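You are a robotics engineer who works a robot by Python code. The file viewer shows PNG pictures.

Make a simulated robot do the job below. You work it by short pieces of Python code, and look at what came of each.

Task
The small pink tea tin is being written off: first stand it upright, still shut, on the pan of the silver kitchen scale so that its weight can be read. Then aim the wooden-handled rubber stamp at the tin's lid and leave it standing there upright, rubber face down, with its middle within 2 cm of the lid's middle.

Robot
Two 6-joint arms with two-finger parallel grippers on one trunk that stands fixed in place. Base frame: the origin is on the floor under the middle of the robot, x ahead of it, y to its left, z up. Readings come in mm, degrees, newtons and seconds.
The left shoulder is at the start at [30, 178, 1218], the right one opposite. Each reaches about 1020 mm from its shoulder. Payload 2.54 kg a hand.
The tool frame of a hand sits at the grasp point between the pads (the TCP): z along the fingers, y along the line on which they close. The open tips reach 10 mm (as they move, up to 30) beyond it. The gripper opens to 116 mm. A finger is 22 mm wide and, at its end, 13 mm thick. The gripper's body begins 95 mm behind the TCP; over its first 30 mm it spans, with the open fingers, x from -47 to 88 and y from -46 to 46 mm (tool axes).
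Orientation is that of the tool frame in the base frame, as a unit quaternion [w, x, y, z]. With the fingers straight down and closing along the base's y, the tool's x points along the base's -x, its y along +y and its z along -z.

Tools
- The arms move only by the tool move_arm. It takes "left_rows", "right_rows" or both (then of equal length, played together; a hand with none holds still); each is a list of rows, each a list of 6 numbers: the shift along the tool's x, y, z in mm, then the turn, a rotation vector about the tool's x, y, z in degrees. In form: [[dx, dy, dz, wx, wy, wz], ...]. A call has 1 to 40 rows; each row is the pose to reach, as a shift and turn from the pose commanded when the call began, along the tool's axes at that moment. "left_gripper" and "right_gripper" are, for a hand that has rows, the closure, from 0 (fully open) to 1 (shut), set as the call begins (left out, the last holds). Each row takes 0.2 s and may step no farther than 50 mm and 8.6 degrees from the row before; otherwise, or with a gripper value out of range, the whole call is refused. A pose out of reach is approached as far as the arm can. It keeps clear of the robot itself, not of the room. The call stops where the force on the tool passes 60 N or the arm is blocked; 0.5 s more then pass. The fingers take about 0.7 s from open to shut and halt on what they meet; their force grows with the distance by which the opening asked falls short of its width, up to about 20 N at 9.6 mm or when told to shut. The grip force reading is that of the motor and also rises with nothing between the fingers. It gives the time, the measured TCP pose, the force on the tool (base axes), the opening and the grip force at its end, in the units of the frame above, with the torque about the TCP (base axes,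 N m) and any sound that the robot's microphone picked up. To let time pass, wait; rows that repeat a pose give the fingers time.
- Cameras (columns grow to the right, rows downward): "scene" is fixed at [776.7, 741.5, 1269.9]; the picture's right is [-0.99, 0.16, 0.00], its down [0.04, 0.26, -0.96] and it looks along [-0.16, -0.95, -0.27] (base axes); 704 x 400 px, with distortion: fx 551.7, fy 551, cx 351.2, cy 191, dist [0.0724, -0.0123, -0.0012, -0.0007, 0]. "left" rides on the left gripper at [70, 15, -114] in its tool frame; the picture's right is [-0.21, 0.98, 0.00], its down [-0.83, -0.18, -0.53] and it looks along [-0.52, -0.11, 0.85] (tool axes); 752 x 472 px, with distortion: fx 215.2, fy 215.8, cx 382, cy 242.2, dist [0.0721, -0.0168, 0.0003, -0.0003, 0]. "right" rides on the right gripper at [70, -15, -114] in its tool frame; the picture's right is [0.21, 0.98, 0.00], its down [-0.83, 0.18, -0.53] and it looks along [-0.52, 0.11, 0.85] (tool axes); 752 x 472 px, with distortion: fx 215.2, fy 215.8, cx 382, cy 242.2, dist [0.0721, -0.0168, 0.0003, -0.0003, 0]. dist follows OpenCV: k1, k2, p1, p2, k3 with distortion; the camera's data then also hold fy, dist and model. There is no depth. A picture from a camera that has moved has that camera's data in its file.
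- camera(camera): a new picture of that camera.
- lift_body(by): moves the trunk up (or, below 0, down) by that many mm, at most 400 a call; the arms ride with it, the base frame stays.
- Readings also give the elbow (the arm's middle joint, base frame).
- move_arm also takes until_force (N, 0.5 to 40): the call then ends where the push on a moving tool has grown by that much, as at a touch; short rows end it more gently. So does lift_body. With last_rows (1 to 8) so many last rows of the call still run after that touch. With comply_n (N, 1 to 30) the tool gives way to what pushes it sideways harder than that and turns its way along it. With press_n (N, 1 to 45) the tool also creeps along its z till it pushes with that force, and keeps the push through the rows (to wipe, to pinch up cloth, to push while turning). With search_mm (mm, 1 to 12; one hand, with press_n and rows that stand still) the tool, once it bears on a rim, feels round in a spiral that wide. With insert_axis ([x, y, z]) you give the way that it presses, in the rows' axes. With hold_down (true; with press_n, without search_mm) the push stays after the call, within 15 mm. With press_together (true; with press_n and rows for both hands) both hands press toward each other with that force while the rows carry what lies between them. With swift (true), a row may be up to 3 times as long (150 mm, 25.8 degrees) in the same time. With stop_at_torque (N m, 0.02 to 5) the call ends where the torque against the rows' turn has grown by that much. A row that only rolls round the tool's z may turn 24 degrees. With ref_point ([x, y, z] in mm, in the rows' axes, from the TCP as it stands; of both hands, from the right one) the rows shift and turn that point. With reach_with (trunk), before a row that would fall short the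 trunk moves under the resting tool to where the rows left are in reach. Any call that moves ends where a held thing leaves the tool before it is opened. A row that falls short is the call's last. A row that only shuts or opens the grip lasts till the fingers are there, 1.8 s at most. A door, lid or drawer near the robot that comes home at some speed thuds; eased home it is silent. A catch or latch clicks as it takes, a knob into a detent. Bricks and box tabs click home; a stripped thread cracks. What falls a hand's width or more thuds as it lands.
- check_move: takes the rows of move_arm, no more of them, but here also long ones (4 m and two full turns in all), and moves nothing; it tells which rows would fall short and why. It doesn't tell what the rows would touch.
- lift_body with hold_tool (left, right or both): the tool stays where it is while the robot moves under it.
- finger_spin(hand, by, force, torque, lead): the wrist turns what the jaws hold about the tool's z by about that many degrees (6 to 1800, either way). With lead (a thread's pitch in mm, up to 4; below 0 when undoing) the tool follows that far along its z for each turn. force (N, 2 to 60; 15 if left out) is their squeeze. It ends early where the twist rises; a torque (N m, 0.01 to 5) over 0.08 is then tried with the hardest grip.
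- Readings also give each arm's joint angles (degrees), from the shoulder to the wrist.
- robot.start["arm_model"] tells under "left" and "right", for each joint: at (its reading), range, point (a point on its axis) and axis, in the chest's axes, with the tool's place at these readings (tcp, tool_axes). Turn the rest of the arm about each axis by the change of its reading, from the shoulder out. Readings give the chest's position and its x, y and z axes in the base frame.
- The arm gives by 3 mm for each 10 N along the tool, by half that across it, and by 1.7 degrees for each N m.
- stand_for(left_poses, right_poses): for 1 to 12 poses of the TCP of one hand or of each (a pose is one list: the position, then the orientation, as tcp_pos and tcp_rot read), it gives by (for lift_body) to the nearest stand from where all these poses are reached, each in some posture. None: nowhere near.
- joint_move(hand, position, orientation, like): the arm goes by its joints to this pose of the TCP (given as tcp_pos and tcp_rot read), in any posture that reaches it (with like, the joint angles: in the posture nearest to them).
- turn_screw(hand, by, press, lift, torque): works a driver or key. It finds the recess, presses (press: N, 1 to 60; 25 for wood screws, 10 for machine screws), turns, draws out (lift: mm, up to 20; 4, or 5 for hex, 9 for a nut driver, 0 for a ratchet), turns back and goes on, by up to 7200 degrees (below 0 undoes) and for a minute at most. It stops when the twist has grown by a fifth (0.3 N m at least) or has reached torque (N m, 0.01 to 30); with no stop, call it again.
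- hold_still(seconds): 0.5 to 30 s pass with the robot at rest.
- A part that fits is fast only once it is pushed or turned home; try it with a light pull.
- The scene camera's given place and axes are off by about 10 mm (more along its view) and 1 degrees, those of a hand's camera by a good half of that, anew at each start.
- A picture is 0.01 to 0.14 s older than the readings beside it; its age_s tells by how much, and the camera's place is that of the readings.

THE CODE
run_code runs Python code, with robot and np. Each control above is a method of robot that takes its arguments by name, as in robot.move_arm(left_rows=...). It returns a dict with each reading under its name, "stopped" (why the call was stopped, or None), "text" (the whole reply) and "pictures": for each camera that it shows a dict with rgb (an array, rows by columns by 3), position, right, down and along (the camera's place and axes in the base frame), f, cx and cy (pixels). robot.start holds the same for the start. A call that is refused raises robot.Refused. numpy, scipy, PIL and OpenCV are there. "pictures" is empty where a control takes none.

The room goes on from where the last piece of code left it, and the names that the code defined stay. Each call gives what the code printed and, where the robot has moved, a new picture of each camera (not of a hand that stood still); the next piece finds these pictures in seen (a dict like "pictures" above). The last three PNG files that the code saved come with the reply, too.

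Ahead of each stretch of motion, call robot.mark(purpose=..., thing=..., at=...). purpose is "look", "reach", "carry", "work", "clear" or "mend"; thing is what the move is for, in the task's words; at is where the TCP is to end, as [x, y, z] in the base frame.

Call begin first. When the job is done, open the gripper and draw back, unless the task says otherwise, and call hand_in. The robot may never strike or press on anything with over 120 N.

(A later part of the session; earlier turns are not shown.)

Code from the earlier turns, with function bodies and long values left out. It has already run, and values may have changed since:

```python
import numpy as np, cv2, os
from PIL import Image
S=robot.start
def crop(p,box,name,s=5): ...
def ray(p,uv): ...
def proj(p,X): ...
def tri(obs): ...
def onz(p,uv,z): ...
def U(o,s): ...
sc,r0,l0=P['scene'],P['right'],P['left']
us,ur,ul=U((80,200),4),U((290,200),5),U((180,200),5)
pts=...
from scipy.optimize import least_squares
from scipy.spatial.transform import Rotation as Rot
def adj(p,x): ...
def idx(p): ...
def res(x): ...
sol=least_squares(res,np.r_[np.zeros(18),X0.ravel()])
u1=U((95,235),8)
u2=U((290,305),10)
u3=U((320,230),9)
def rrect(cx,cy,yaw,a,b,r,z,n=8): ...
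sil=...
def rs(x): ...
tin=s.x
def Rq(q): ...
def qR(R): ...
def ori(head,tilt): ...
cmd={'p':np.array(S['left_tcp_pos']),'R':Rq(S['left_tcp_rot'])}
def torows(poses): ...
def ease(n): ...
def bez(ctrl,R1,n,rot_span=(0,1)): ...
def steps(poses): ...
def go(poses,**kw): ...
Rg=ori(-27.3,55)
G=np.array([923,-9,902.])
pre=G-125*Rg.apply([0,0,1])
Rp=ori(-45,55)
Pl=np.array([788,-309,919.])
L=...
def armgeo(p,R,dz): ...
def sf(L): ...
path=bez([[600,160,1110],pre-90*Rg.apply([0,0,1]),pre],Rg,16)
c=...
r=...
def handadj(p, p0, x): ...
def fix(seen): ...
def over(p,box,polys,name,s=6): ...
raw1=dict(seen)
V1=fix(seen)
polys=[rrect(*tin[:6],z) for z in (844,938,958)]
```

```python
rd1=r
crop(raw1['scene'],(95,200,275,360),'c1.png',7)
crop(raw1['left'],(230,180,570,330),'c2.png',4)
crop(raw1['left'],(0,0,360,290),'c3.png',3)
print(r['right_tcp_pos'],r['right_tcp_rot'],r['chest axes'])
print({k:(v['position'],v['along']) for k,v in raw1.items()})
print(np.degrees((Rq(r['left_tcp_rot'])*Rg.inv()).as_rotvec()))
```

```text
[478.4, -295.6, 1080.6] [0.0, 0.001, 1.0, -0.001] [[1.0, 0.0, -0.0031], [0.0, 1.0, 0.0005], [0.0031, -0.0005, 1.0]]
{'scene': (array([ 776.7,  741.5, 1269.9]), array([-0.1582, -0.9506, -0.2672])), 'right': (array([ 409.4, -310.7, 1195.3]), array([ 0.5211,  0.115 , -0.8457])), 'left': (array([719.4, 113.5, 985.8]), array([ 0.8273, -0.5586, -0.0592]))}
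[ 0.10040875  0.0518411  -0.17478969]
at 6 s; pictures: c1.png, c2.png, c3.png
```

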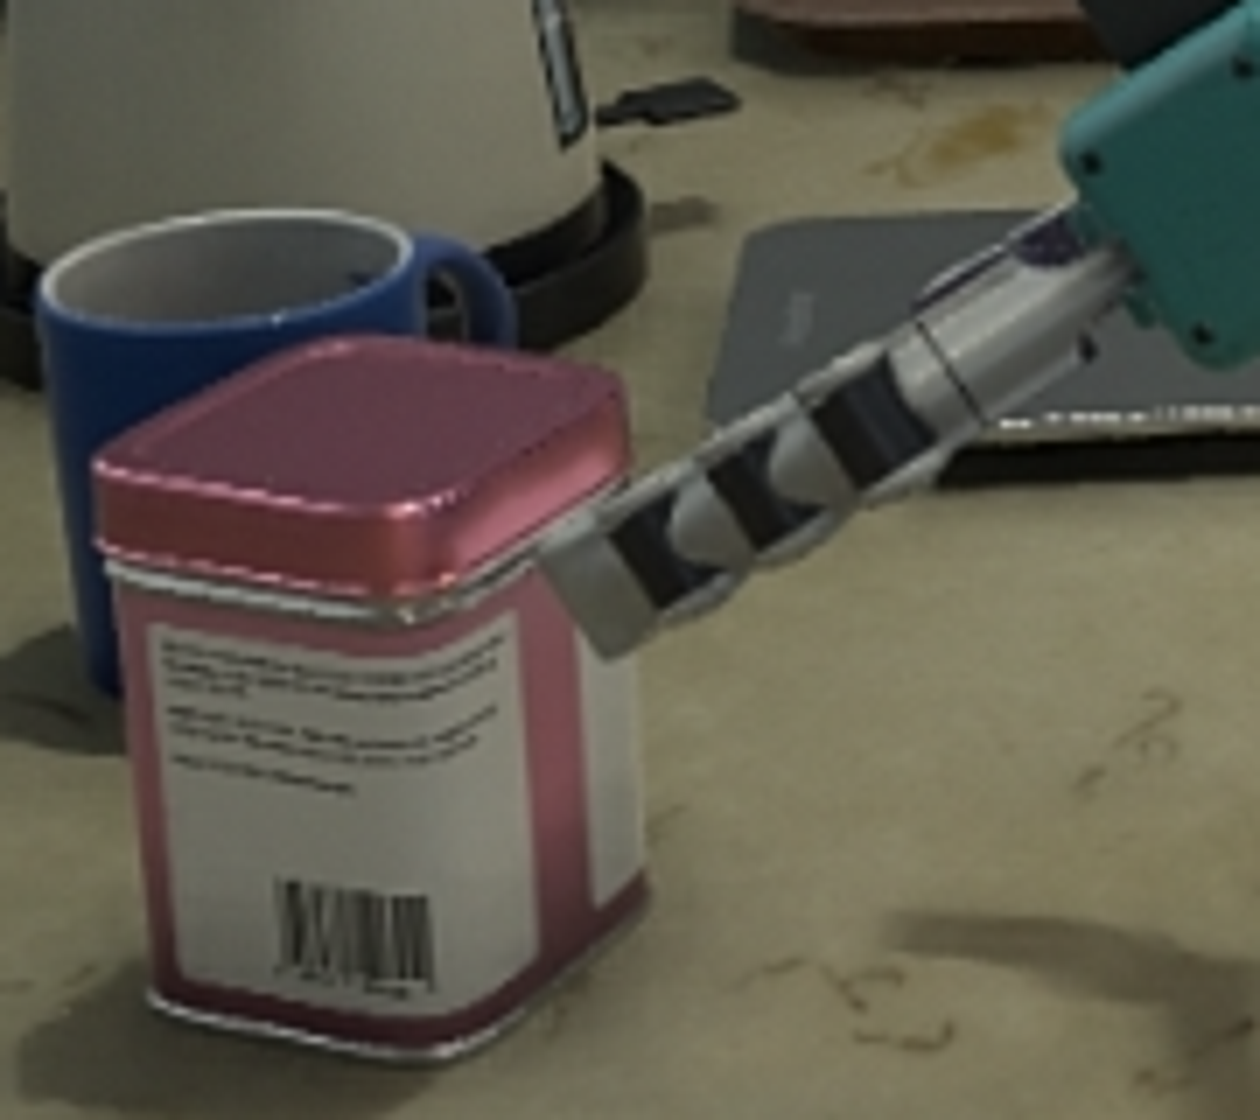

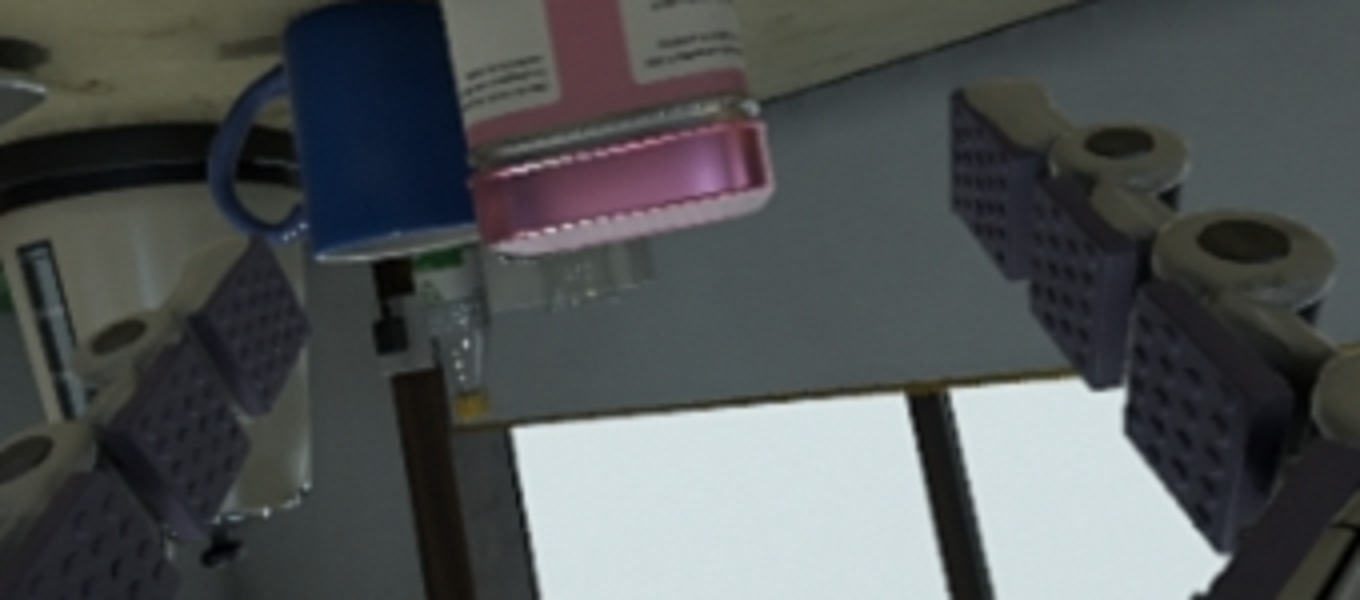

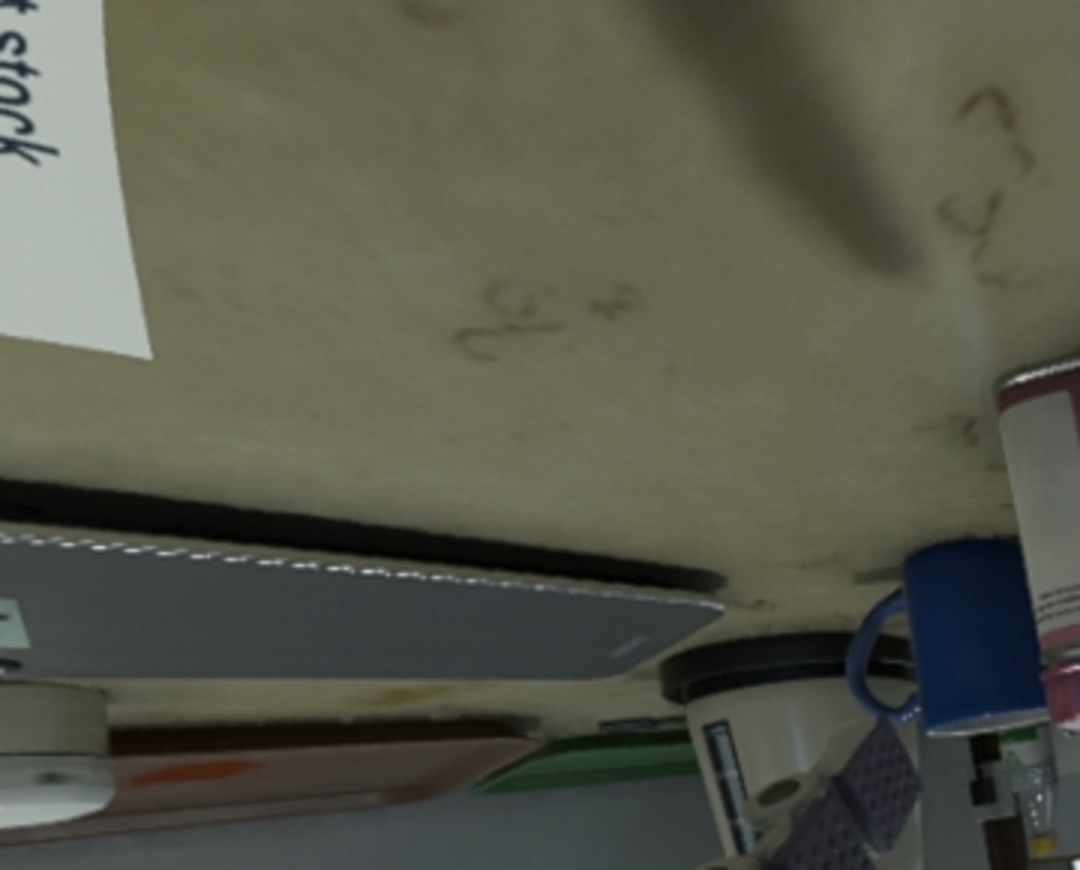

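```python
pics={'s':('scene',sc),'r0':('right',r0),'l0':('left',l0),'r1':('right',raw1['right']),'l1':('left',raw1['left'])}
def key(p): return [k for k,v in pics.items() if v[1] is p][0]
O={k:[(key(p),uv) for p,uv in v] for k,v in pts.items()}
ua=U((290,90),6);ub=U((290,230),5);uc=U((95,200),7);ud=U((230,180),4);ue=U((0,0),3)
O['A']+=[('l1',ue(152,359)),('r1',ub(684,295))];O['B']+=[('r1',ub(754,100))]
O['button']+=[('r1',ub(167,171))];O['disp']+=[('r1',ub(310,192))]
O['mug']+=[('r1',ub(521,812)),('l1',ua(250,910))];O['lid']+=[('r1',ub(869,840))]
O['lab1']=[('s',uc(517,610)),('l1',ua(590,668))]
O['lab2']=[('s',uc(540,958)),('l1',ua(507,210))]
O['lab3']=[('s',uc(595,912)),('l1',ua(400,237))]
O['lab4']=[('s',u1(655,368)),('l1',ua(483,696))]
O['m1']=[('s',uc(946,1040)),('l1',ue(994,92))]
O['m2']=[('s',uc(1170,697)),('l1',ue(457,338))]
TP=lambda rd,h,v:np.array(rd[h+'_tcp_pos'])+Rq(rd[h+'_tcp_rot']).apply(v)
F=[('l1',rd1,'left',(1,-1,0),ud(257,238)),('l1',rd1,'left',(-1,-1,0),ud(311,325)),('l1',rd1,'left',(1,1,0),ud(953,91)),('l1',rd1,'left',(-1,1,0),ud(952,208)),
('r0',S,'right',(1,1,0),ur(925,177)),('r0',S,'right',(-1,1,0),ur(857,303)),('r0',S,'right',(1,-1,0),np.array([294,198.])),('r0',S,'right',(-1,-1,0),ur(24,150)),
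('s',rd1,'left',(-1,1,1),uc(533,555)),('s',rd1,'left',(1,1,1),uc(605,662))]
flat=['A','B','C','D','m1','m2']
def cadj(p,x):
    B=np.array([p['right'],p['down'],p['along']]).T
    return adj(p,np.r_[B@x[:3],B@x[3:]])
CI={'scene':0,'right':1,'left':2}
def BA():
    global M,CP,XP
    names=list(O);pk=list(pics);n=len(pk)
    X0=np.array([tri([(pics[k][1],uv) for k,uv in O[nm]])[0] for nm in names])
    def cs(x): return {k:cadj(pics[k][1],x[6*CI[pics[k][0]]:][:6]+(x[21+6*i:][:6] if k!='s' else 0)) for i,k in enumerate(pk)}
    def res(x):
        C=cs(x);X=x[21+6*n:].reshape(-1,3);r=[]
        for nm,Xk in zip(names,X):
            for k,uv in O[nm]: r+=list((proj(C[k],Xk)[0]-uv)/0.5)
        for k,rd,h,sg,uv in F: r+=list((proj(C[k],TP(rd,h,[sg[0]*(11+x[18]),sg[1]*(58+x[19]+12*sg[2]),10+x[20]]))[0]-uv)/0.8)
        r+=list(x[0:3]/10)+list(x[3:6]/0.8)
        for i in(1,2): r+=list(x[6*i:6*i+3]/4)+list(x[6*i+3:6*i+6]/0.5)
        r+=list(x[18:21]/1.0)
        r+=list((x[21:21+6*n].reshape(-1,6)/[1,1,1,.12,.12,.12]).ravel())
        z=X[[names.index(f) for f in flat],2];r+=list((z-z.mean())/0.3)
        return np.array(r)
    s=least_squares(res,np.r_[np.zeros(21+6*n),X0.ravel()],loss='soft_l1',f_scale=2)
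    M=s.x[:18].reshape(3,6);CP=cs(s.x);XP=dict(zip(names,s.x[21+6*n:].reshape(-1,3)))
    print(M.round(2),s.x[18:21].round(1),s.cost,np.abs(s.fun).max());print(s.x[21:21+6*n].reshape(-1,6).round(2))
    for k,v in XP.items():print(k,v.round(1))
BA()
def fix(seen): return {k:cadj(p,M[CI[k]]) for k,p in seen.items()}
sil=[(CP['s'],sil[0][1]),(CP['l0'],sil[1][1]),(CP['r0'],sil[2][1]),(CP['l1'],[ua(*q) for q in [(252,255),(300,203),(450,163),(620,124),(675,170),(792,730),(802,820),(760,862),(600,895),(430,922),(362,900),(346,820)]])]
s=least_squares(rs,tin,diff_step=1e-3);tin=s.x;print(tin.round(1),np.abs(s.fun).max())
```

```text
[[-4.82  6.61 12.16  0.06  1.31 -0.55]
 [-4.71 -1.43 -1.33 -0.58  0.52  0.05]
 [-0.71 -1.   -6.78 -0.2   0.11  0.33]] [-0.3  0.4 -0.3] 18.40232275230807 1.9380899406451135
[[ 0.   -0.   -0.    0.    0.   -0.  ]
 [-0.55 -0.45 -0.23 -0.02  0.    0.04]
 [-0.18  0.31 -0.26 -0.08 -0.05  0.02]
 [ 0.28  0.36  0.14 -0.    0.03 -0.03]
 [ 0.13 -0.38 -0.07  0.07  0.06  0.  ]]
A [ 723.4 -141.6  850.6]
B [ 618.3 -148.7  850.5]
C [608.3  -1.4 850.4]
D [712.7   6.1 850.4]
button [ 685.1 -366.2  869.9]
disp [ 685.  -311.3  868.6]
lid [919.2 -12.5 964.5]
mug [ 971.8 -158.3  945.7]
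knob [694.7 112.9 910.3]
lab1 [889.9  14.  935.2]
lab2 [890.2  14.3 860.8]
lab3 [881.5  -1.2 861. ]
lab4 [881.4  -1.5 936.1]
m1 [813.3  41.9 850.6]
m2 [764.7 -96.9 850.4]
[918.8 -10.9 -28.3  76.5  76.   14.8 966.4 852. ] 1.1937862485880515
at 6 s; pictures: none, as the robot has not moved
```

```python
def sync(r): cmd['p']=np.array(r['left_tcp_pos']);cmd['R']=Rq(r['left_tcp_rot'])
def go(poses,**kw):
    r=robot.move_arm(left_rows=torows(poses),**kw);sync(r)
    print('\n'.join(l for l in r['text'].split('\n') if not l.startswith(('right_','chest','trunk','left joints'))))
    return r
sync(rd1)
Rg=ori(-28.3,55);G=np.array([919,-11,907.])
robot.mark(purpose="reach",thing="small pink tea tin",at=G.tolist())
path=bez([G],Rg,8);print(steps(path))
r=go(path)
```

```text
(np.float64(21.604351575284642), np.float64(0.14555647765504795))
time_s: 8.1
left_tcp_pos: [921.0, -11.5, 906.8]
left_tcp_rot: [0.45, 0.216, 0.859, -0.111]
left_wrist_force: [0.2, -0.8, -0.4]
left_wrist_torque: [-0.02, -0.01, 0.04]
left_width: 115.8
left_gripper_force: 0.1
left_joint angles: [-7.5, 72.8, 0.0, 121.9, 26.6, 39.5, -33.4]
left_elbow: [363.3, 133.9, 1223.8]
at 8 s; pictures: scene, left
```

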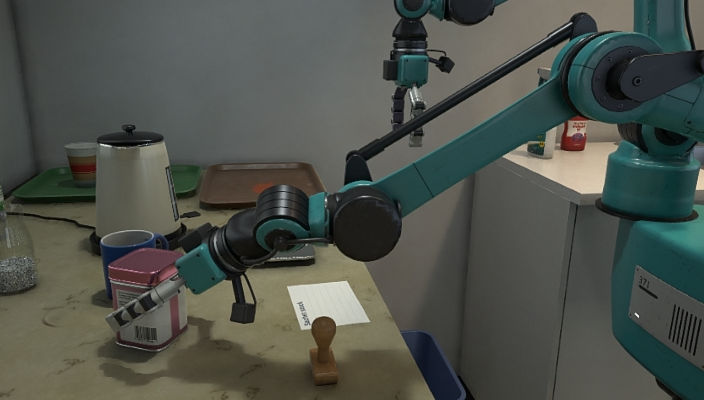

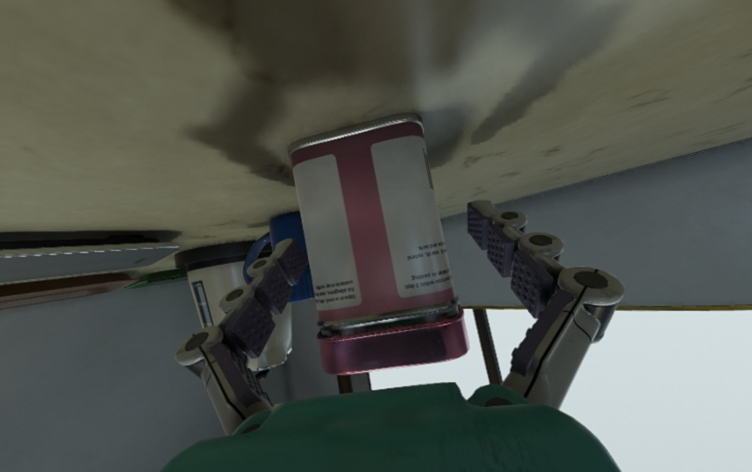

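```python
raw2=dict(seen);rd2=r;V=fix(seen)
over(V['left'],(260,90,500,390),[rrect(*tin[:6],z) for z in (851,947,965)]+[[XP[k]] for k in('lab1','lab2','lab3','lab4')],'c1.png',4)
for k,uv in dict(lab1=(400,298),lab2=(370,144),lab3=(335,153),lab4=(358,305)).items():
    X,e=tri([(V['left'],np.array(uv,float))]+[(CP[c],u) for c,u in O[k]]);print(k,X,e,cmd['R'].inv().apply(X-cmd['p']).round(1))
```

```text
lab1 [889.6  14.2 935.4] [array([ 0.6, -1.2]), array([ 0.2, -0.5]), array([ 0. , -0.1])] [ -0.8   8.  -49. ]
lab2 [890.3  13.6 860.5] [array([ 1.2, -0.3]), array([-0., -0.]), array([-0.6,  0. ])] [60.2  7.5 -5.6]
lab3 [881.6  -1.9 860.8] [array([ 1.3, -0.3]), array([0.1, 0. ]), array([-0.5,  0.2])] [ 60.2 -10.3  -6.1]
lab4 [881.1  -3.  935.7] [array([ 3.7, -1.2]), array([ 0.4, -0.4]), array([-1.4, -0.1])] [ -1.4 -11.2 -48.7]
at 8 s; pictures: c1.png
```

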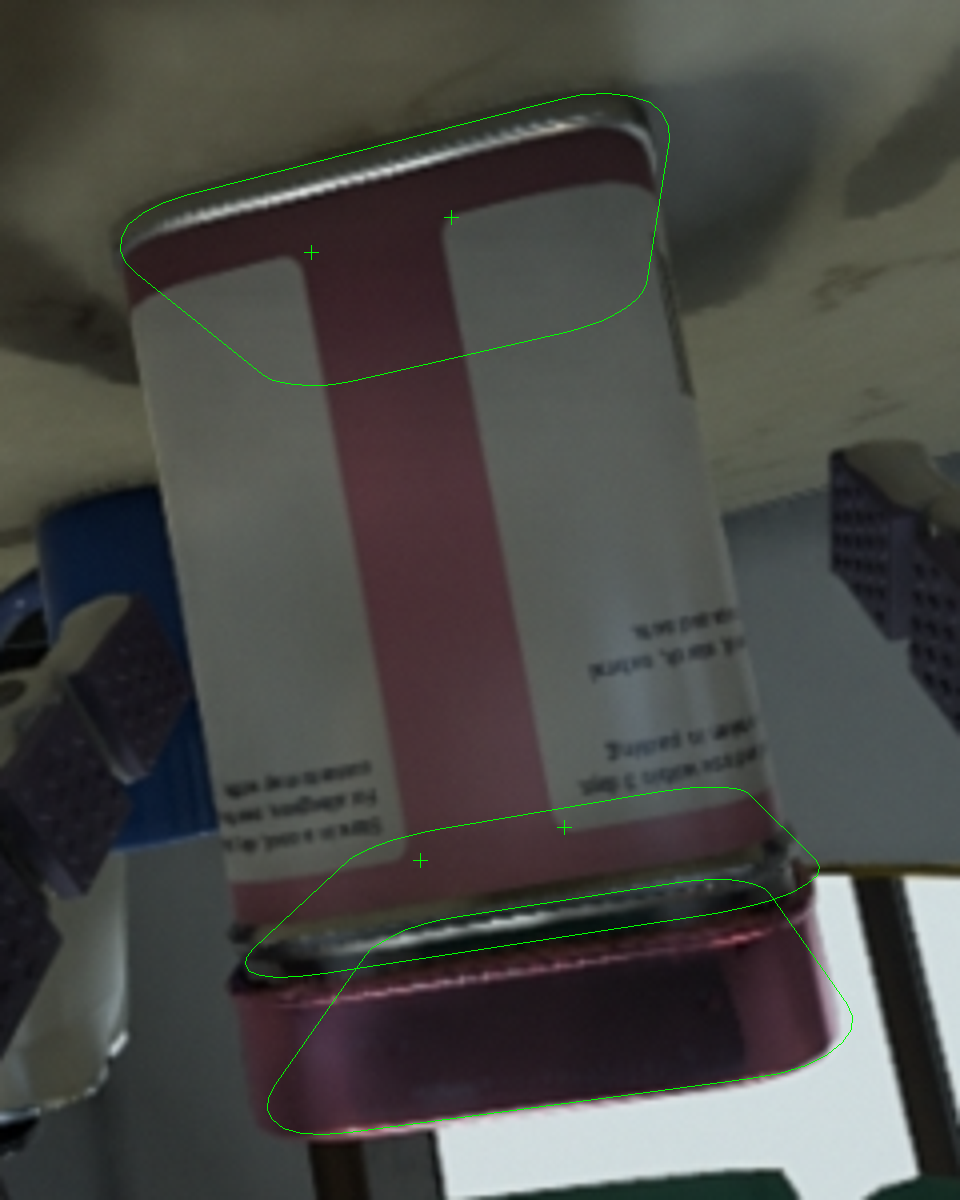

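```python
r=robot.move_arm(left_rows=[[0,0,0,0,0,0]],left_gripper=1.0);sync(r);rdG=r
print('\n'.join(l for l in r['text'].split('\n') if not l.startswith('right_')))
```

```text
time_s: 9.3
left_tcp_pos: [921.2, -11.0, 907.1]
left_tcp_rot: [0.45, 0.214, 0.86, -0.114]
left_wrist_force: [0.1, 1.0, 0.7]
left_mean force: [-0.28, -0.22, 0.23]
left_wrist_torque: [-0.04, -0.01, 0.0]
left_width: 73.6
left_gripper_force: 19.5
left_joint angles: [-7.4, 72.9, 0.0, 121.8, 27.1, 39.6, -33.5]
left_elbow: [364.7, 134.5, 1224.1]
left joints allow a turn about the tool's z of: [140.0, -200.0]
trunk travel left (down, up): [-166.0, 374.0]
chest position: [4.2, -1.0, 1116.5]
chest axes: [[1.0, 0.0, -0.0036], [0.0, 1.0, 0.0007], [0.0036, -0.0007, 1.0]]
at 9 s; pictures: scene, left
```

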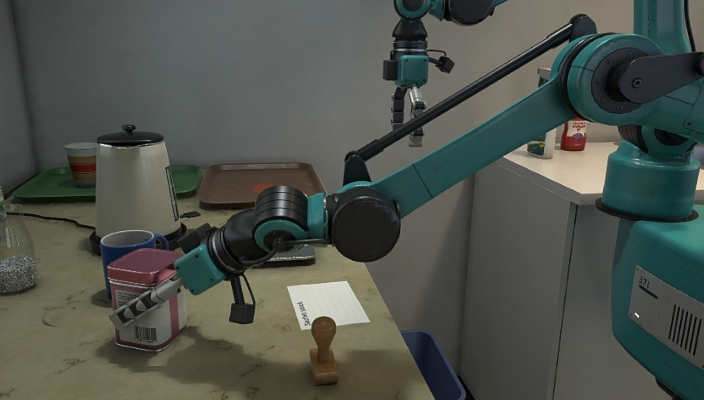

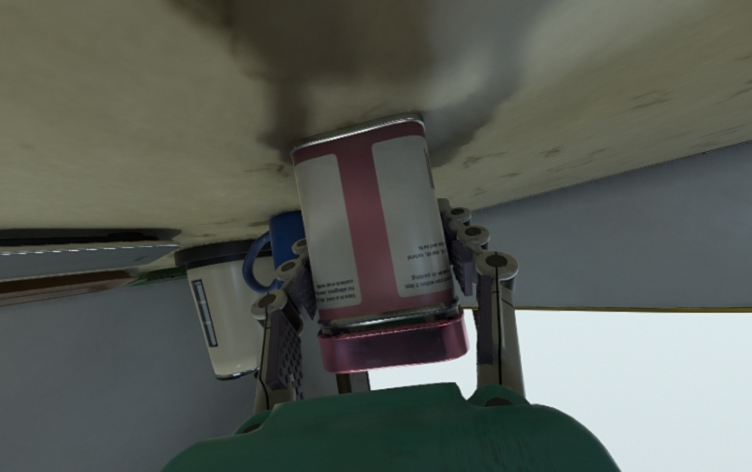

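```python
a=np.array([onz(CP['r0'],ur(*q),869) for q in [(156,128),(518,186),(428,512),(126,466)]]);b=np.array([onz(CP['s'],us(*q),869) for q in [(903,107),(945,228),(462,252),(489,127)]])
print(a.round(),b.round(),a.mean(0),b.mean(0))
hd=tri([(CP['s'],uc(515,330)),(CP['l1'],ud(208,165))]);print('mug handle',hd)
Pl=np.array([781,-310,925.6]);Rp=ori(-45,55)
path=bez([[915,-6,1010],[780,-20,1000],[781,-310,1040],Pl+[0,0,13]],Rp,18,(0.15,0.9))
Q=np.array([p for p,_ in path]);print(Q.round())
dm=np.linalg.norm(Q[:,:2]-XP['mug'][:2],axis=1).min();dh=np.linalg.norm(Q[:,:2]-hd[0][:2],axis=1).min()
c=robot.check_move(left_rows=torows(path+[(Pl-[0,0,8],Rp)]));print(dm,dh,steps(path),c['text'])
if dm>130 and dh>90 and 'every row' in c['text']:
    robot.mark(purpose="carry",thing="small pink tea tin",at=Pl.tolist())
    r=go(path)
```

```text
[[ 663. -394.  869.]
 [ 657. -229.  869.]
 [ 879. -226.  869.]
 [ 877. -395.  869.]] [[ 665. -394.  869.]
 [ 663. -220.  869.]
 [ 879. -225.  869.]
 [ 879. -393.  869.]] [ 768.92382855 -310.81856978  869.        ] [ 771.59362658 -307.93441318  869.        ]
mug handle (array([ 921.5, -213.2,  902.5]), [array([-0.4,  2.1]), array([-0.6,  2.1])])
[[ 920.  -11.  915.]
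 [ 918.  -10.  928.]
 [ 911.  -11.  945.]
 [ 898.  -16.  962.]
 [ 881.  -27.  977.]
 [ 861.  -45.  989.]
 [ 843.  -69.  997.]
 [ 827.  -97. 1002.]
 [ 814. -128. 1004.]
 [ 803. -160. 1005.]
 [ 795. -192. 1003.]
 [ 789. -223. 1000.]
 [ 785. -251.  993.]
 [ 783. -275.  984.]
 [ 782. -293.  973.]
 [ 781. -305.  959.]
 [ 781. -309.  947.]
 [ 781. -310.  939.]]
156.3749954341621 127.98681691722584 (np.float64(33.81176956448317), np.float64(1.7858490874475503)) every row is in reach
time_s: 13.5
left_tcp_pos: [780.3, -309.2, 935.3]
left_tcp_rot: [0.426, 0.342, 0.819, -0.178]
left_wrist_force: [0.7, 0.5, -2.4]
left_wrist_torque: [0.01, 0.02, -0.01]
left_width: 73.6
left_gripper_force: 20.2
left_joint angles: [-29.6, 66.4, 0.0, 123.3, 20.9, 37.8, -25.9]
left_elbow: [311.8, 17.1, 1258.7]
at 14 s; pictures: scene, left
```

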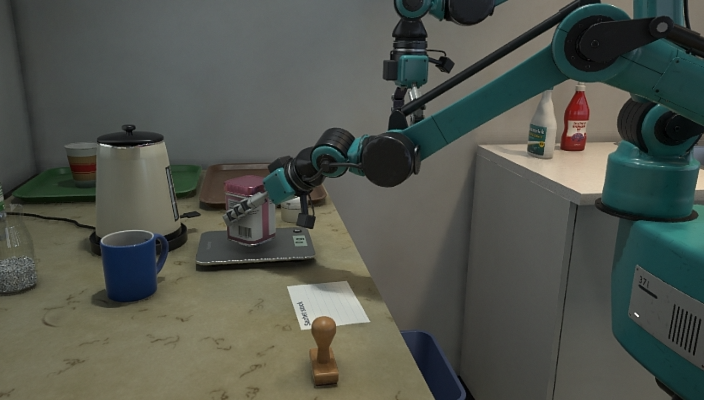

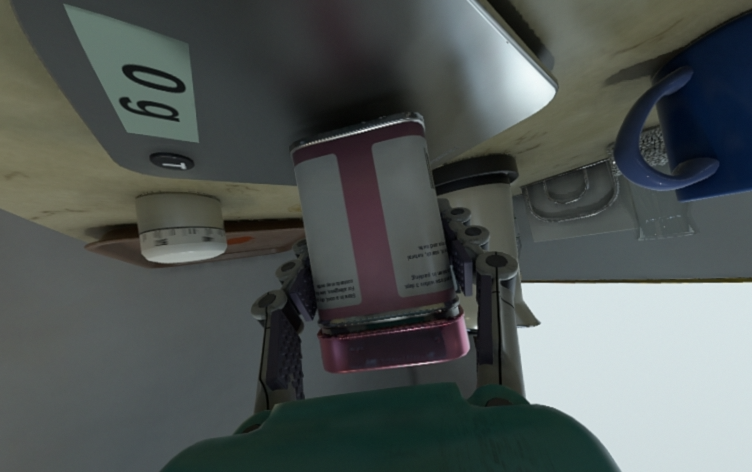

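```python
raw3=dict(seen);rd3=r
p0=cmd['p'].copy()
path=[(p0-[0,0,d],cmd['R']) for d in (3,6,8,9.5,11,12.5,14,15.5)]
r=go(path,until_force=3)
```

```text
time_s: 15.7
left_tcp_pos: [778.7, -309.8, 925.0]
left_tcp_rot: [0.427, 0.34, 0.819, -0.178]
left_wrist_force: [0.6, -0.3, 0.3]
left_wrist_torque: [-0.1, 0.0, -0.02]
left_width: 73.6
left_gripper_force: 19.4
left_joint angles: [-29.6, 67.5, 0.0, 124.4, 21.1, 37.8, -26.1]
left_elbow: [315.1, 16.0, 1253.5]
stopped in row 8 (left hand): the force on the tool changed by as much as was asked; the commanded pose now lies on the row's line, as far along as the tool got
at 16 s; pictures: scene, left
```

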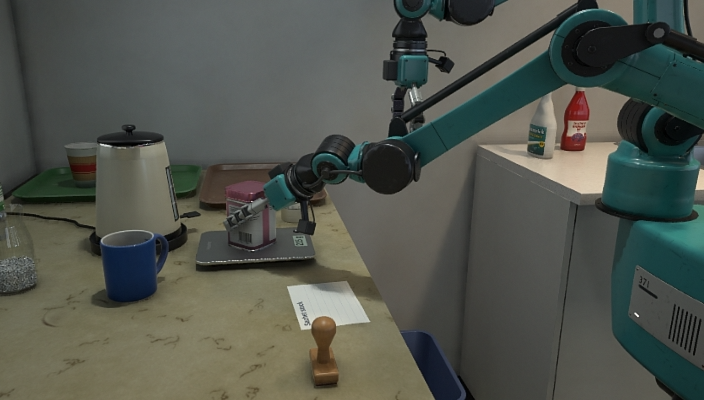

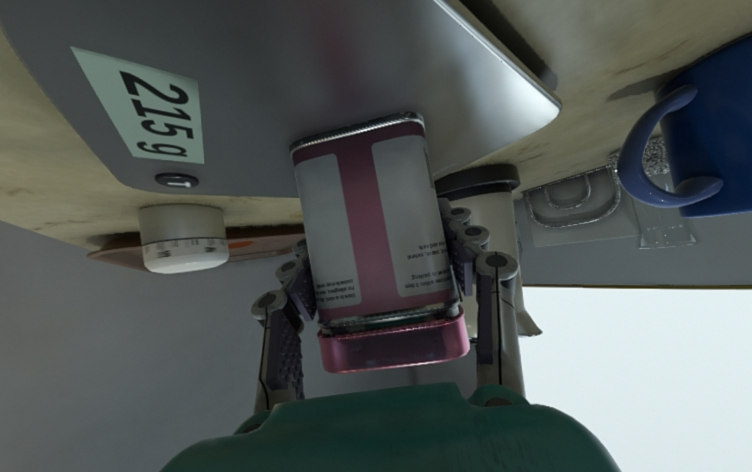

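```python
rdP=r
Tg=Rq(rdG['left_tcp_rot']).inv().apply(np.array([918.5,-11,965.5])-np.array(rdG['left_tcp_pos']));Tg[1]=0
lidC=TP(rdP,'left',Tg);print('lid centre',lidC)
back=cmd['p']-105*cmd['R'].apply([0,0,1])+[0,0,10]
robot.mark(purpose="clear",thing="small pink tea tin",at=back.tolist())
r=robot.move_arm(left_rows=[[0,0,0,0,0,0]],left_gripper=0.05);sync(r);print(r['left_width'])
if r['left_width']>100:
    r=go(bez([cmd['p']-60*cmd['R'].apply([0,0,1]),back],cmd['R'],6))
for z in (866,869):
  print('stamp top s',z,[onz(CP['s'],u2(*q),z).round() for q in [(195,440),(410,420),(486,672),(245,695)]])
  print('stamp top l',[onz(CP['l0'],u3(*q),z).round() for q in [(355,215),(338,142),(540,103),(552,178)]])
print('stamp bottom',[onz(CP['s'],u2(*q),850.5).round() for q in [(258,810),(470,790)]])
```

```text
lid centre [ 777.20606765 -308.19982455  983.40281328]
110.4
time_s: 18.1
left_tcp_pos: [718.9, -249.8, 994.4]
left_tcp_rot: [0.425, 0.341, 0.82, -0.176]
left_wrist_force: [-0.9, -0.5, -0.3]
left_wrist_torque: [-0.03, -0.05, 0.0]
left_width: 110.4
left_gripper_force: 0.0
left_joint angles: [-27.6, 48.7, 0.0, 130.4, 23.4, 38.6, -29.0]
left_elbow: [264.3, 51.1, 1346.8]
stamp top s 866 [array([710.,  86., 866.]), array([681.,  85., 866.]), array([680., 143., 866.]), array([710., 143., 866.])]
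stamp top l [array([708.,  81., 866.]), array([681.,  84., 866.]), array([681., 146., 866.]), array([708., 144., 866.])]
stamp top s 869 [array([710.,  91., 869.]), array([682.,  90., 869.]), array([681., 148., 869.]), array([710., 148., 869.])]
stamp top l [array([706.,  82., 869.]), array([679.,  84., 869.]), array([679., 147., 869.]), array([706., 144., 869.])]
stamp bottom [array([708., 144., 850.]), array([682., 144., 850.])]
at 18 s; pictures: scene, left
```

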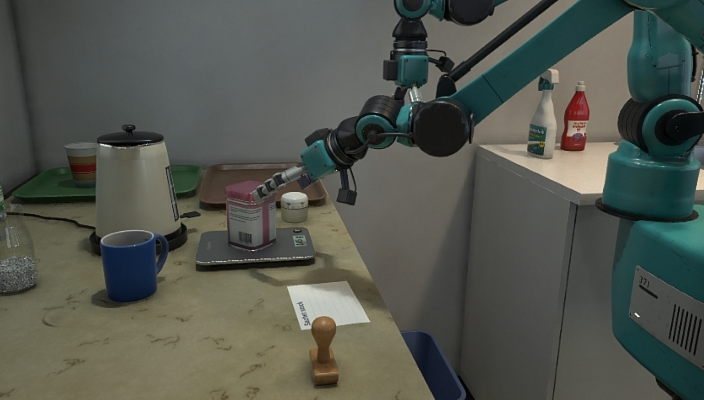

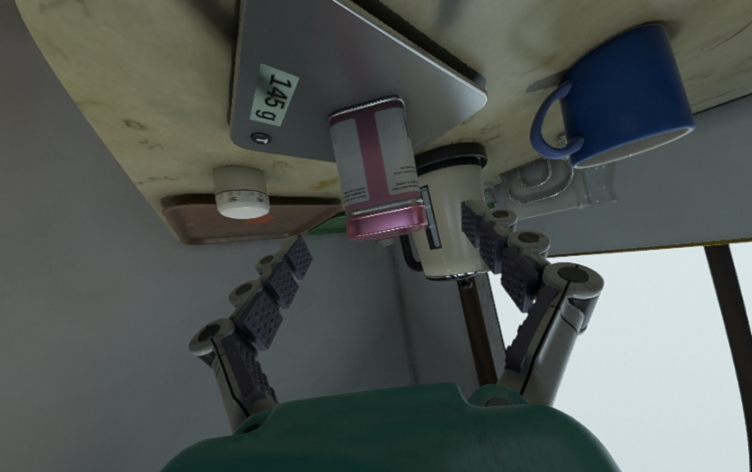

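```python
raw4=dict(seen);rd4=r
K=np.array([694.7,114,910.]);Rs=ori(0,50);preS=K-85*Rs.apply([0,0,1])
path=bez([[660,-170,1025],[600,90,1010],preS],Rs,14);print(preS,steps(path))
c=robot.check_move(left_rows=torows(path+[(K,Rs),(K+[0,0,100],Rs),([740,-150,1085],ori(-30,50)),([777,-308,1075],ori(-45,50)),([777,-308,1038],ori(-45,50))]));print(c['text'])
if 'every row' in c['text']:
    robot.mark(purpose="reach",thing="wooden-handled rubber stamp",at=preS.tolist())
    r=go(path,left_gripper=0.48)
```

```text
[629.58622233 114.         964.63694682] (np.float64(39.79209263732846), np.float64(4.595613285796012))
every row is in reach
time_s: 21.3
left_tcp_pos: [628.7, 115.3, 965.5]
left_tcp_rot: [0.423, 0.003, 0.906, 0.001]
left_wrist_force: [0.0, 0.0, -0.9]
left_wrist_torque: [-0.01, -0.02, -0.04]
left_width: 60.5
left_gripper_force: 0.0
left_joint angles: [-8.5, 30.3, 0.0, 155.9, -10.0, 40.6, 13.0]
left_elbow: [207.5, 152.7, 1420.6]
at 21 s; pictures: scene, left
```

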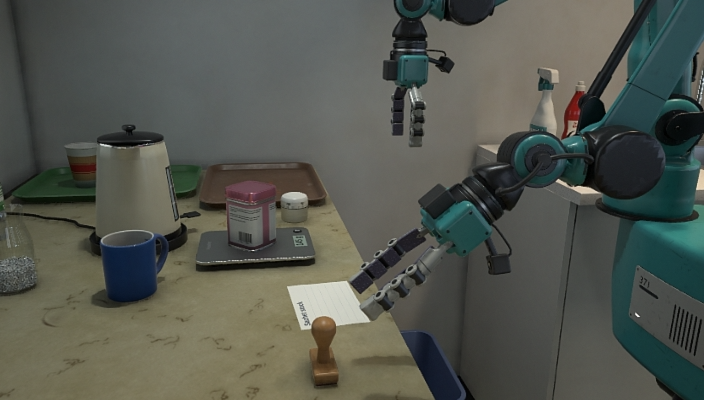

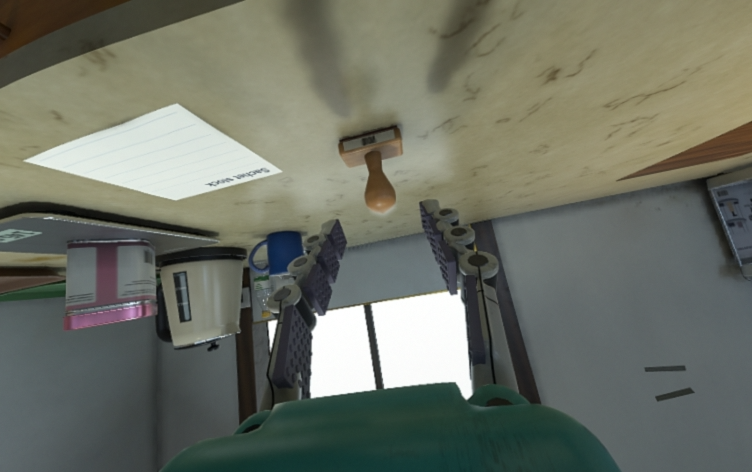

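```python
raw5=dict(seen);rd5=r;V=fix(seen)
st=[rrect(694.7,114,0,28,62,2,z) for z in (854,868)]+[[K]]
tp=[[TP(rd5,'left',[sx*11,sy*30,z])] for sx in(1,-1) for sy in (1,-1) for z in (0,28)]
over(V['left'],(300,105,480,275),st+tp,'c1.png')
over(V['scene'],(295,235,445,395),st+tp,'c2.png',7)
V4=fix(raw4)
over(V4['left'],(300,80,460,260),[rrect(lidC[0],lidC[1],-45,76.5,76.5,15,z) for z in (869,983.5)],'c3.png')
```

```text
at 21 s; pictures: c1.png, c2.png, c3.png
```

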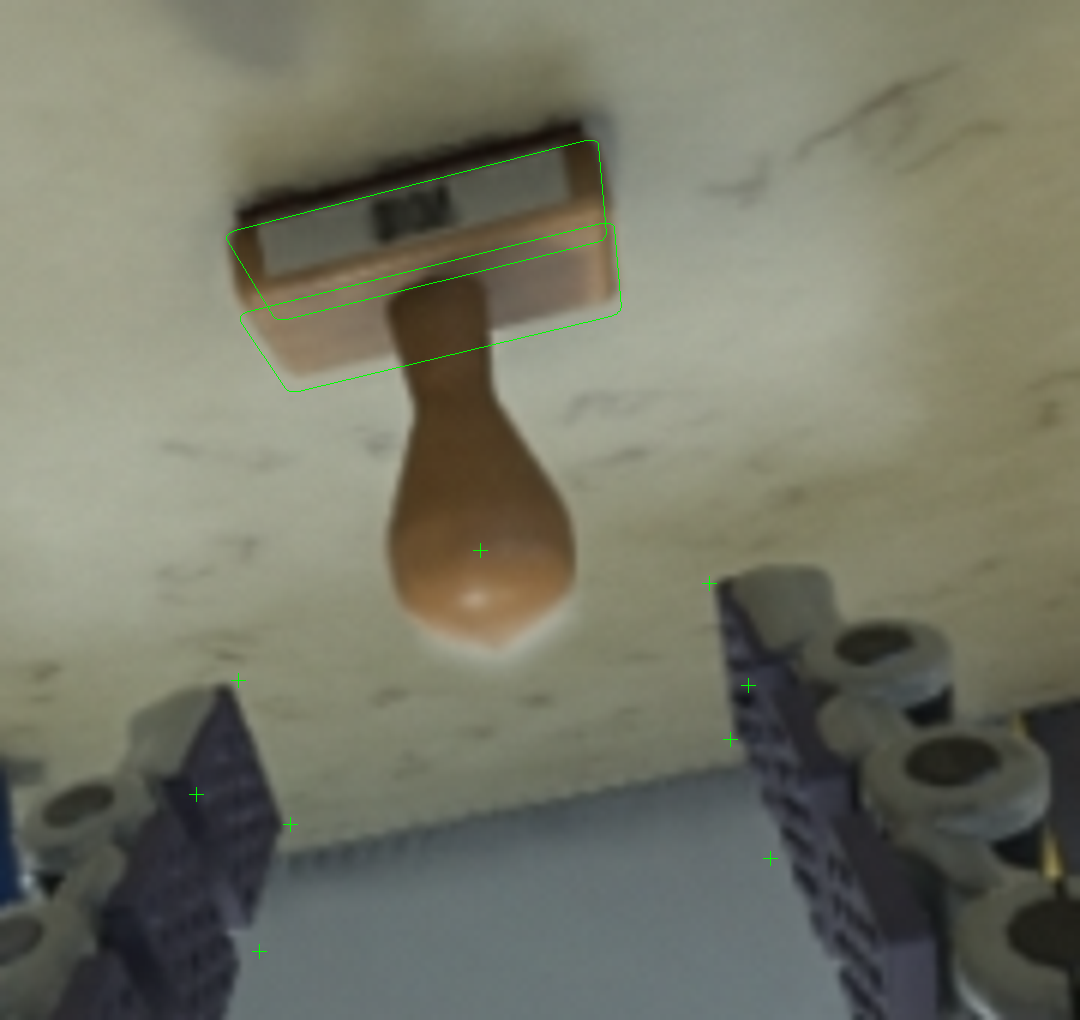

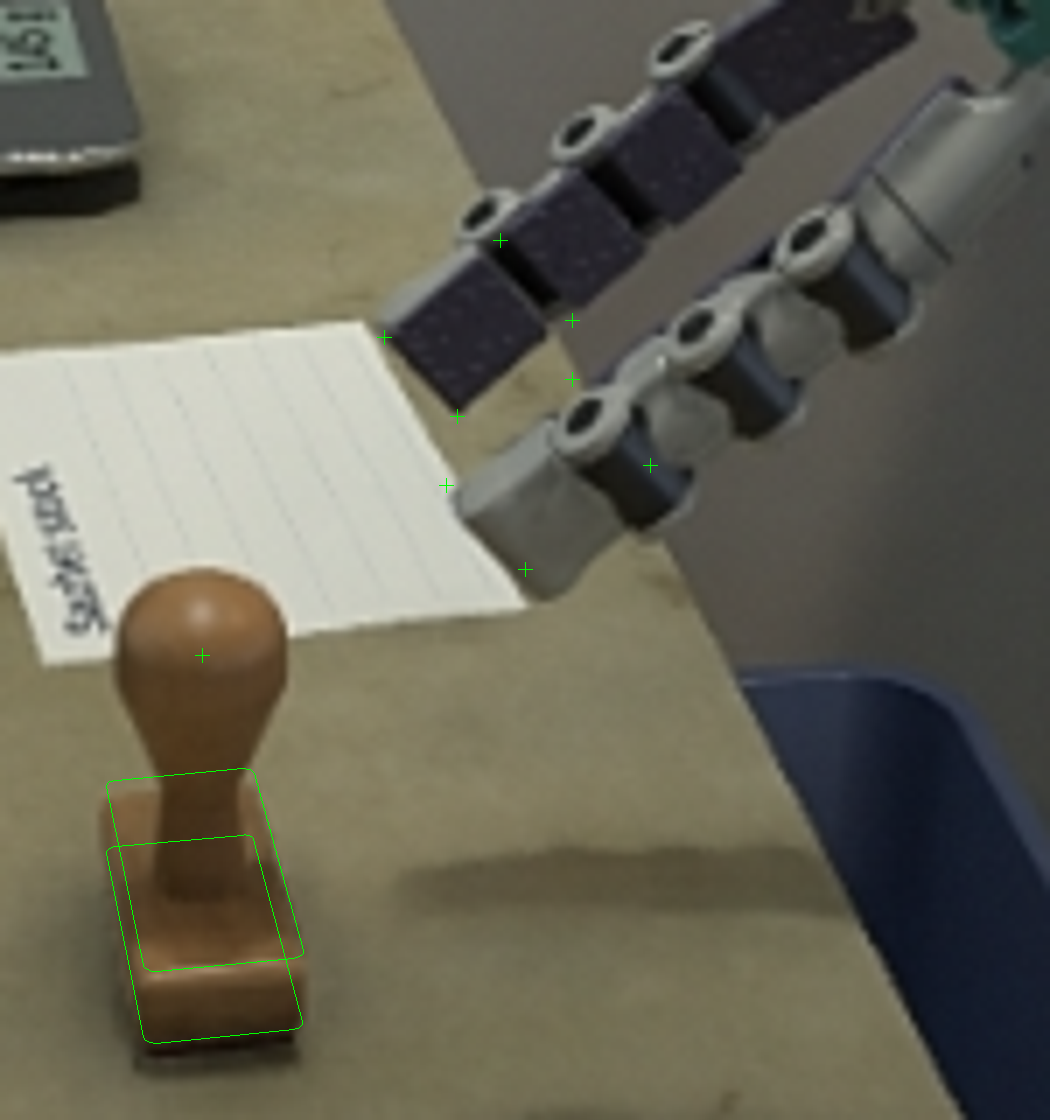

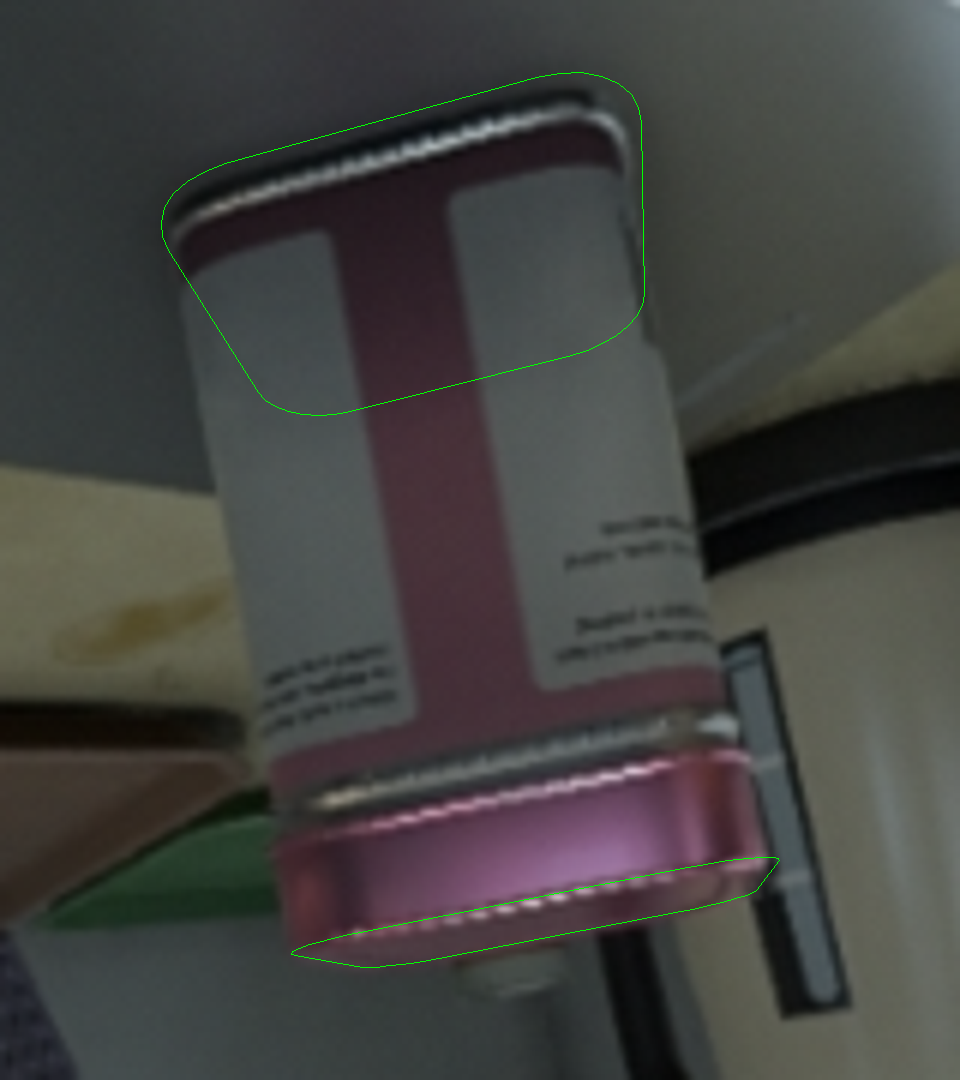

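```python
GS=K-17*Rs.apply([0,0,1])
robot.mark(purpose="reach",thing="wooden-handled rubber stamp",at=GS.tolist())
r=go(bez([GS],Rs,6))
off=cmd['R'].inv().apply(K-cmd['p']);print('knob in tool',off)
if abs(off[0])<4 and abs(off[1])<2.5 and abs(off[2]-18)<5:
    r=robot.move_arm(left_rows=[[0,float(off[1]),0,0,0,0]]*4 if abs(off[1])>1.2 else [[0,0,0,0,0,0]],left_gripper=0.81);sync(r);rdS=r
    print('\n'.join(l for l in r['text'].split('\n') if l.startswith('left_')))
```

```text
time_s: 22.8
left_tcp_pos: [682.4, 113.6, 923.1]
left_tcp_rot: [0.421, -0.004, 0.907, -0.001]
left_wrist_force: [0.1, 0.4, 0.2]
left_wrist_torque: [0.0, -0.02, -0.01]
left_width: 60.5
left_gripper_force: 0.0
left_joint angles: [-7.9, 41.7, 0.0, 156.3, -9.5, 40.7, 12.8]
left_elbow: [262.3, 146.5, 1384.5]
knob in tool [ 2.06290535  0.38897737 17.85085763]
left_tcp_pos: [682.3, 113.2, 922.7]
left_tcp_rot: [0.424, -0.004, 0.906, -0.001]
left_wrist_force: [-0.1, 0.1, 0.4]
left_mean force: [0.08, -0.03, 0.21]
left_wrist_torque: [0.0, 0.03, 0.0]
left_width: 30.8
left_gripper_force: 14.1
left_joint angles: [-8.0, 41.9, 0.0, 156.7, -9.6, 40.3, 13.0]
left_elbow: [262.1, 143.0, 1379.6]
at 24 s; pictures: scene, left
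```

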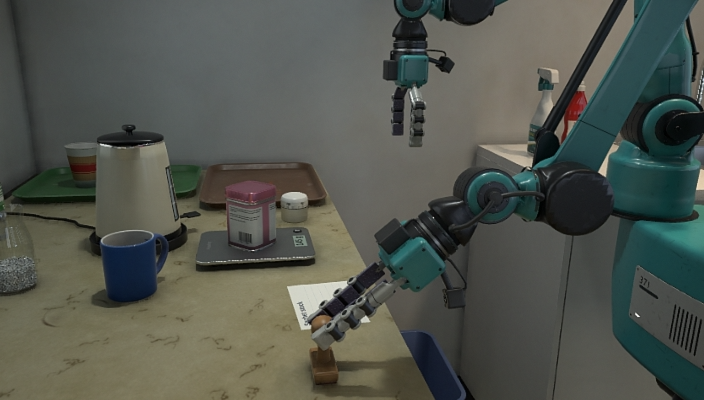

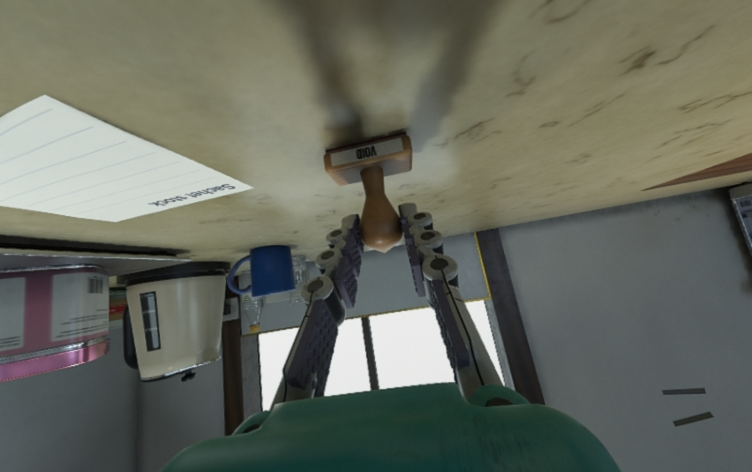

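```python
raw6=dict(seen)
Sb=cmd['R'].inv().apply(np.array([694.7,113.6,850.5])-cmd['p'])
Rt=Rot.from_euler('z',-45.4,degrees=True)*cmd['R']
lidC=np.array([777.5,-309,983.4])
T=lidC-Rt.apply(Sb);print(T)
path=bez([[682,113,1060],[700,60,1090],T+[0,0,120],T+[0,0,14]],Rt,20,(0.1,0.88))
for p,R in path[-9:]:
    b=p+R.apply(Sb)-lidC;print(np.linalg.norm(b[:2]).round(),b[2].round(),end=' | ')
c=robot.check_move(left_rows=torows(path+[(T-[0,0,6],Rt)]));print(steps(path),c['text'])
if 'every row' in c['text']:
    robot.mark(purpose="carry",thing="wooden-handled rubber stamp",at=T.tolist())
    r=go(path)
    raw7=r['pictures']
    print('bottom-lid',TP(r,'left',Sb)-lidC,np.degrees((cmd['R']*Rt.inv()).as_rotvec()))
```

```text
[ 768.50849172 -300.45173825 1055.6       ]
175.0 57.0 | 138.0 61.0 | 104.0 62.0 | 72.0 61.0 | 45.0 56.0 | 23.0 48.0 | 8.0 36.0 | 1.0 23.0 | 0.0 14.0 | (np.float64(38.7923000289003), np.float64(4.142047137576842)) every row is in reach
time_s: 28.2
left_tcp_pos: [768.3, -300.8, 1067.9]
left_tcp_rot: [0.388, 0.348, 0.837, -0.164]
left_wrist_force: [-0.1, 0.2, -0.2]
left_wrist_torque: [0.02, 0.02, 0.01]
left_width: 30.8
left_gripper_force: 14.5
left_joint angles: [-29.7, 53.3, 0.0, 108.0, 17.9, 42.4, -23.4]
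left_elbow: [275.8, 36.2, 1333.2]
bottom-lid [-0.48206503 -0.07307451 12.23442142] [ 0.2476739   0.18908086 -0.23977838]
at 28 s; pictures: scene, left
```

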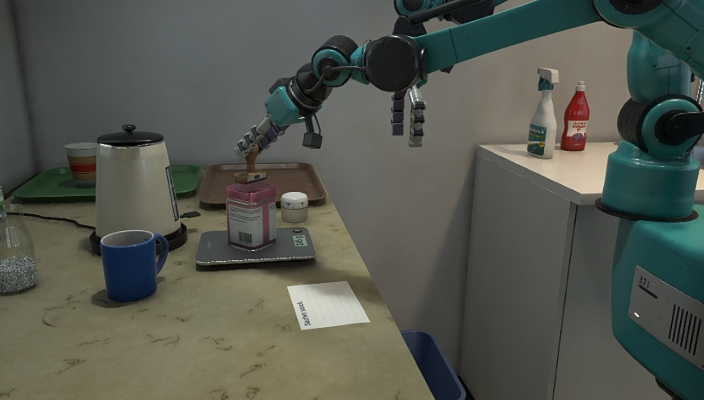

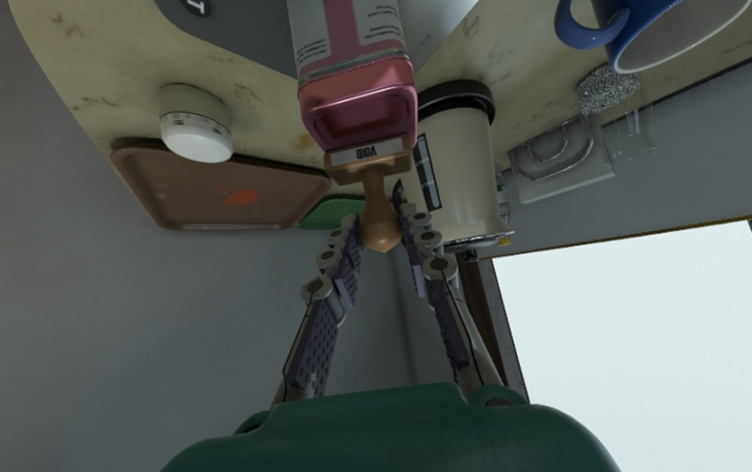

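```python
raw7=dict(seen);rd7=r
raw7['right']=robot.camera(camera='right')['pictures']['right'];V=fix(raw7)
b=TP(rd7,'left',Sb)
pl=[rrect(lidC[0],lidC[1],-45,76.5,76.5,15,983.4),rrect(b[0],b[1],-45,26,58,1,983.4)]
over(V['left'],(285,45,435,195),pl,'c1.png',7)
over(V['scene'],(215,130,295,220),pl,'c2.png',11)
crop(V['right'],(230,220,480,420),'c3.png',5)
```

```text
at 28 s; pictures: c1.png, c2.png, c3.png
```

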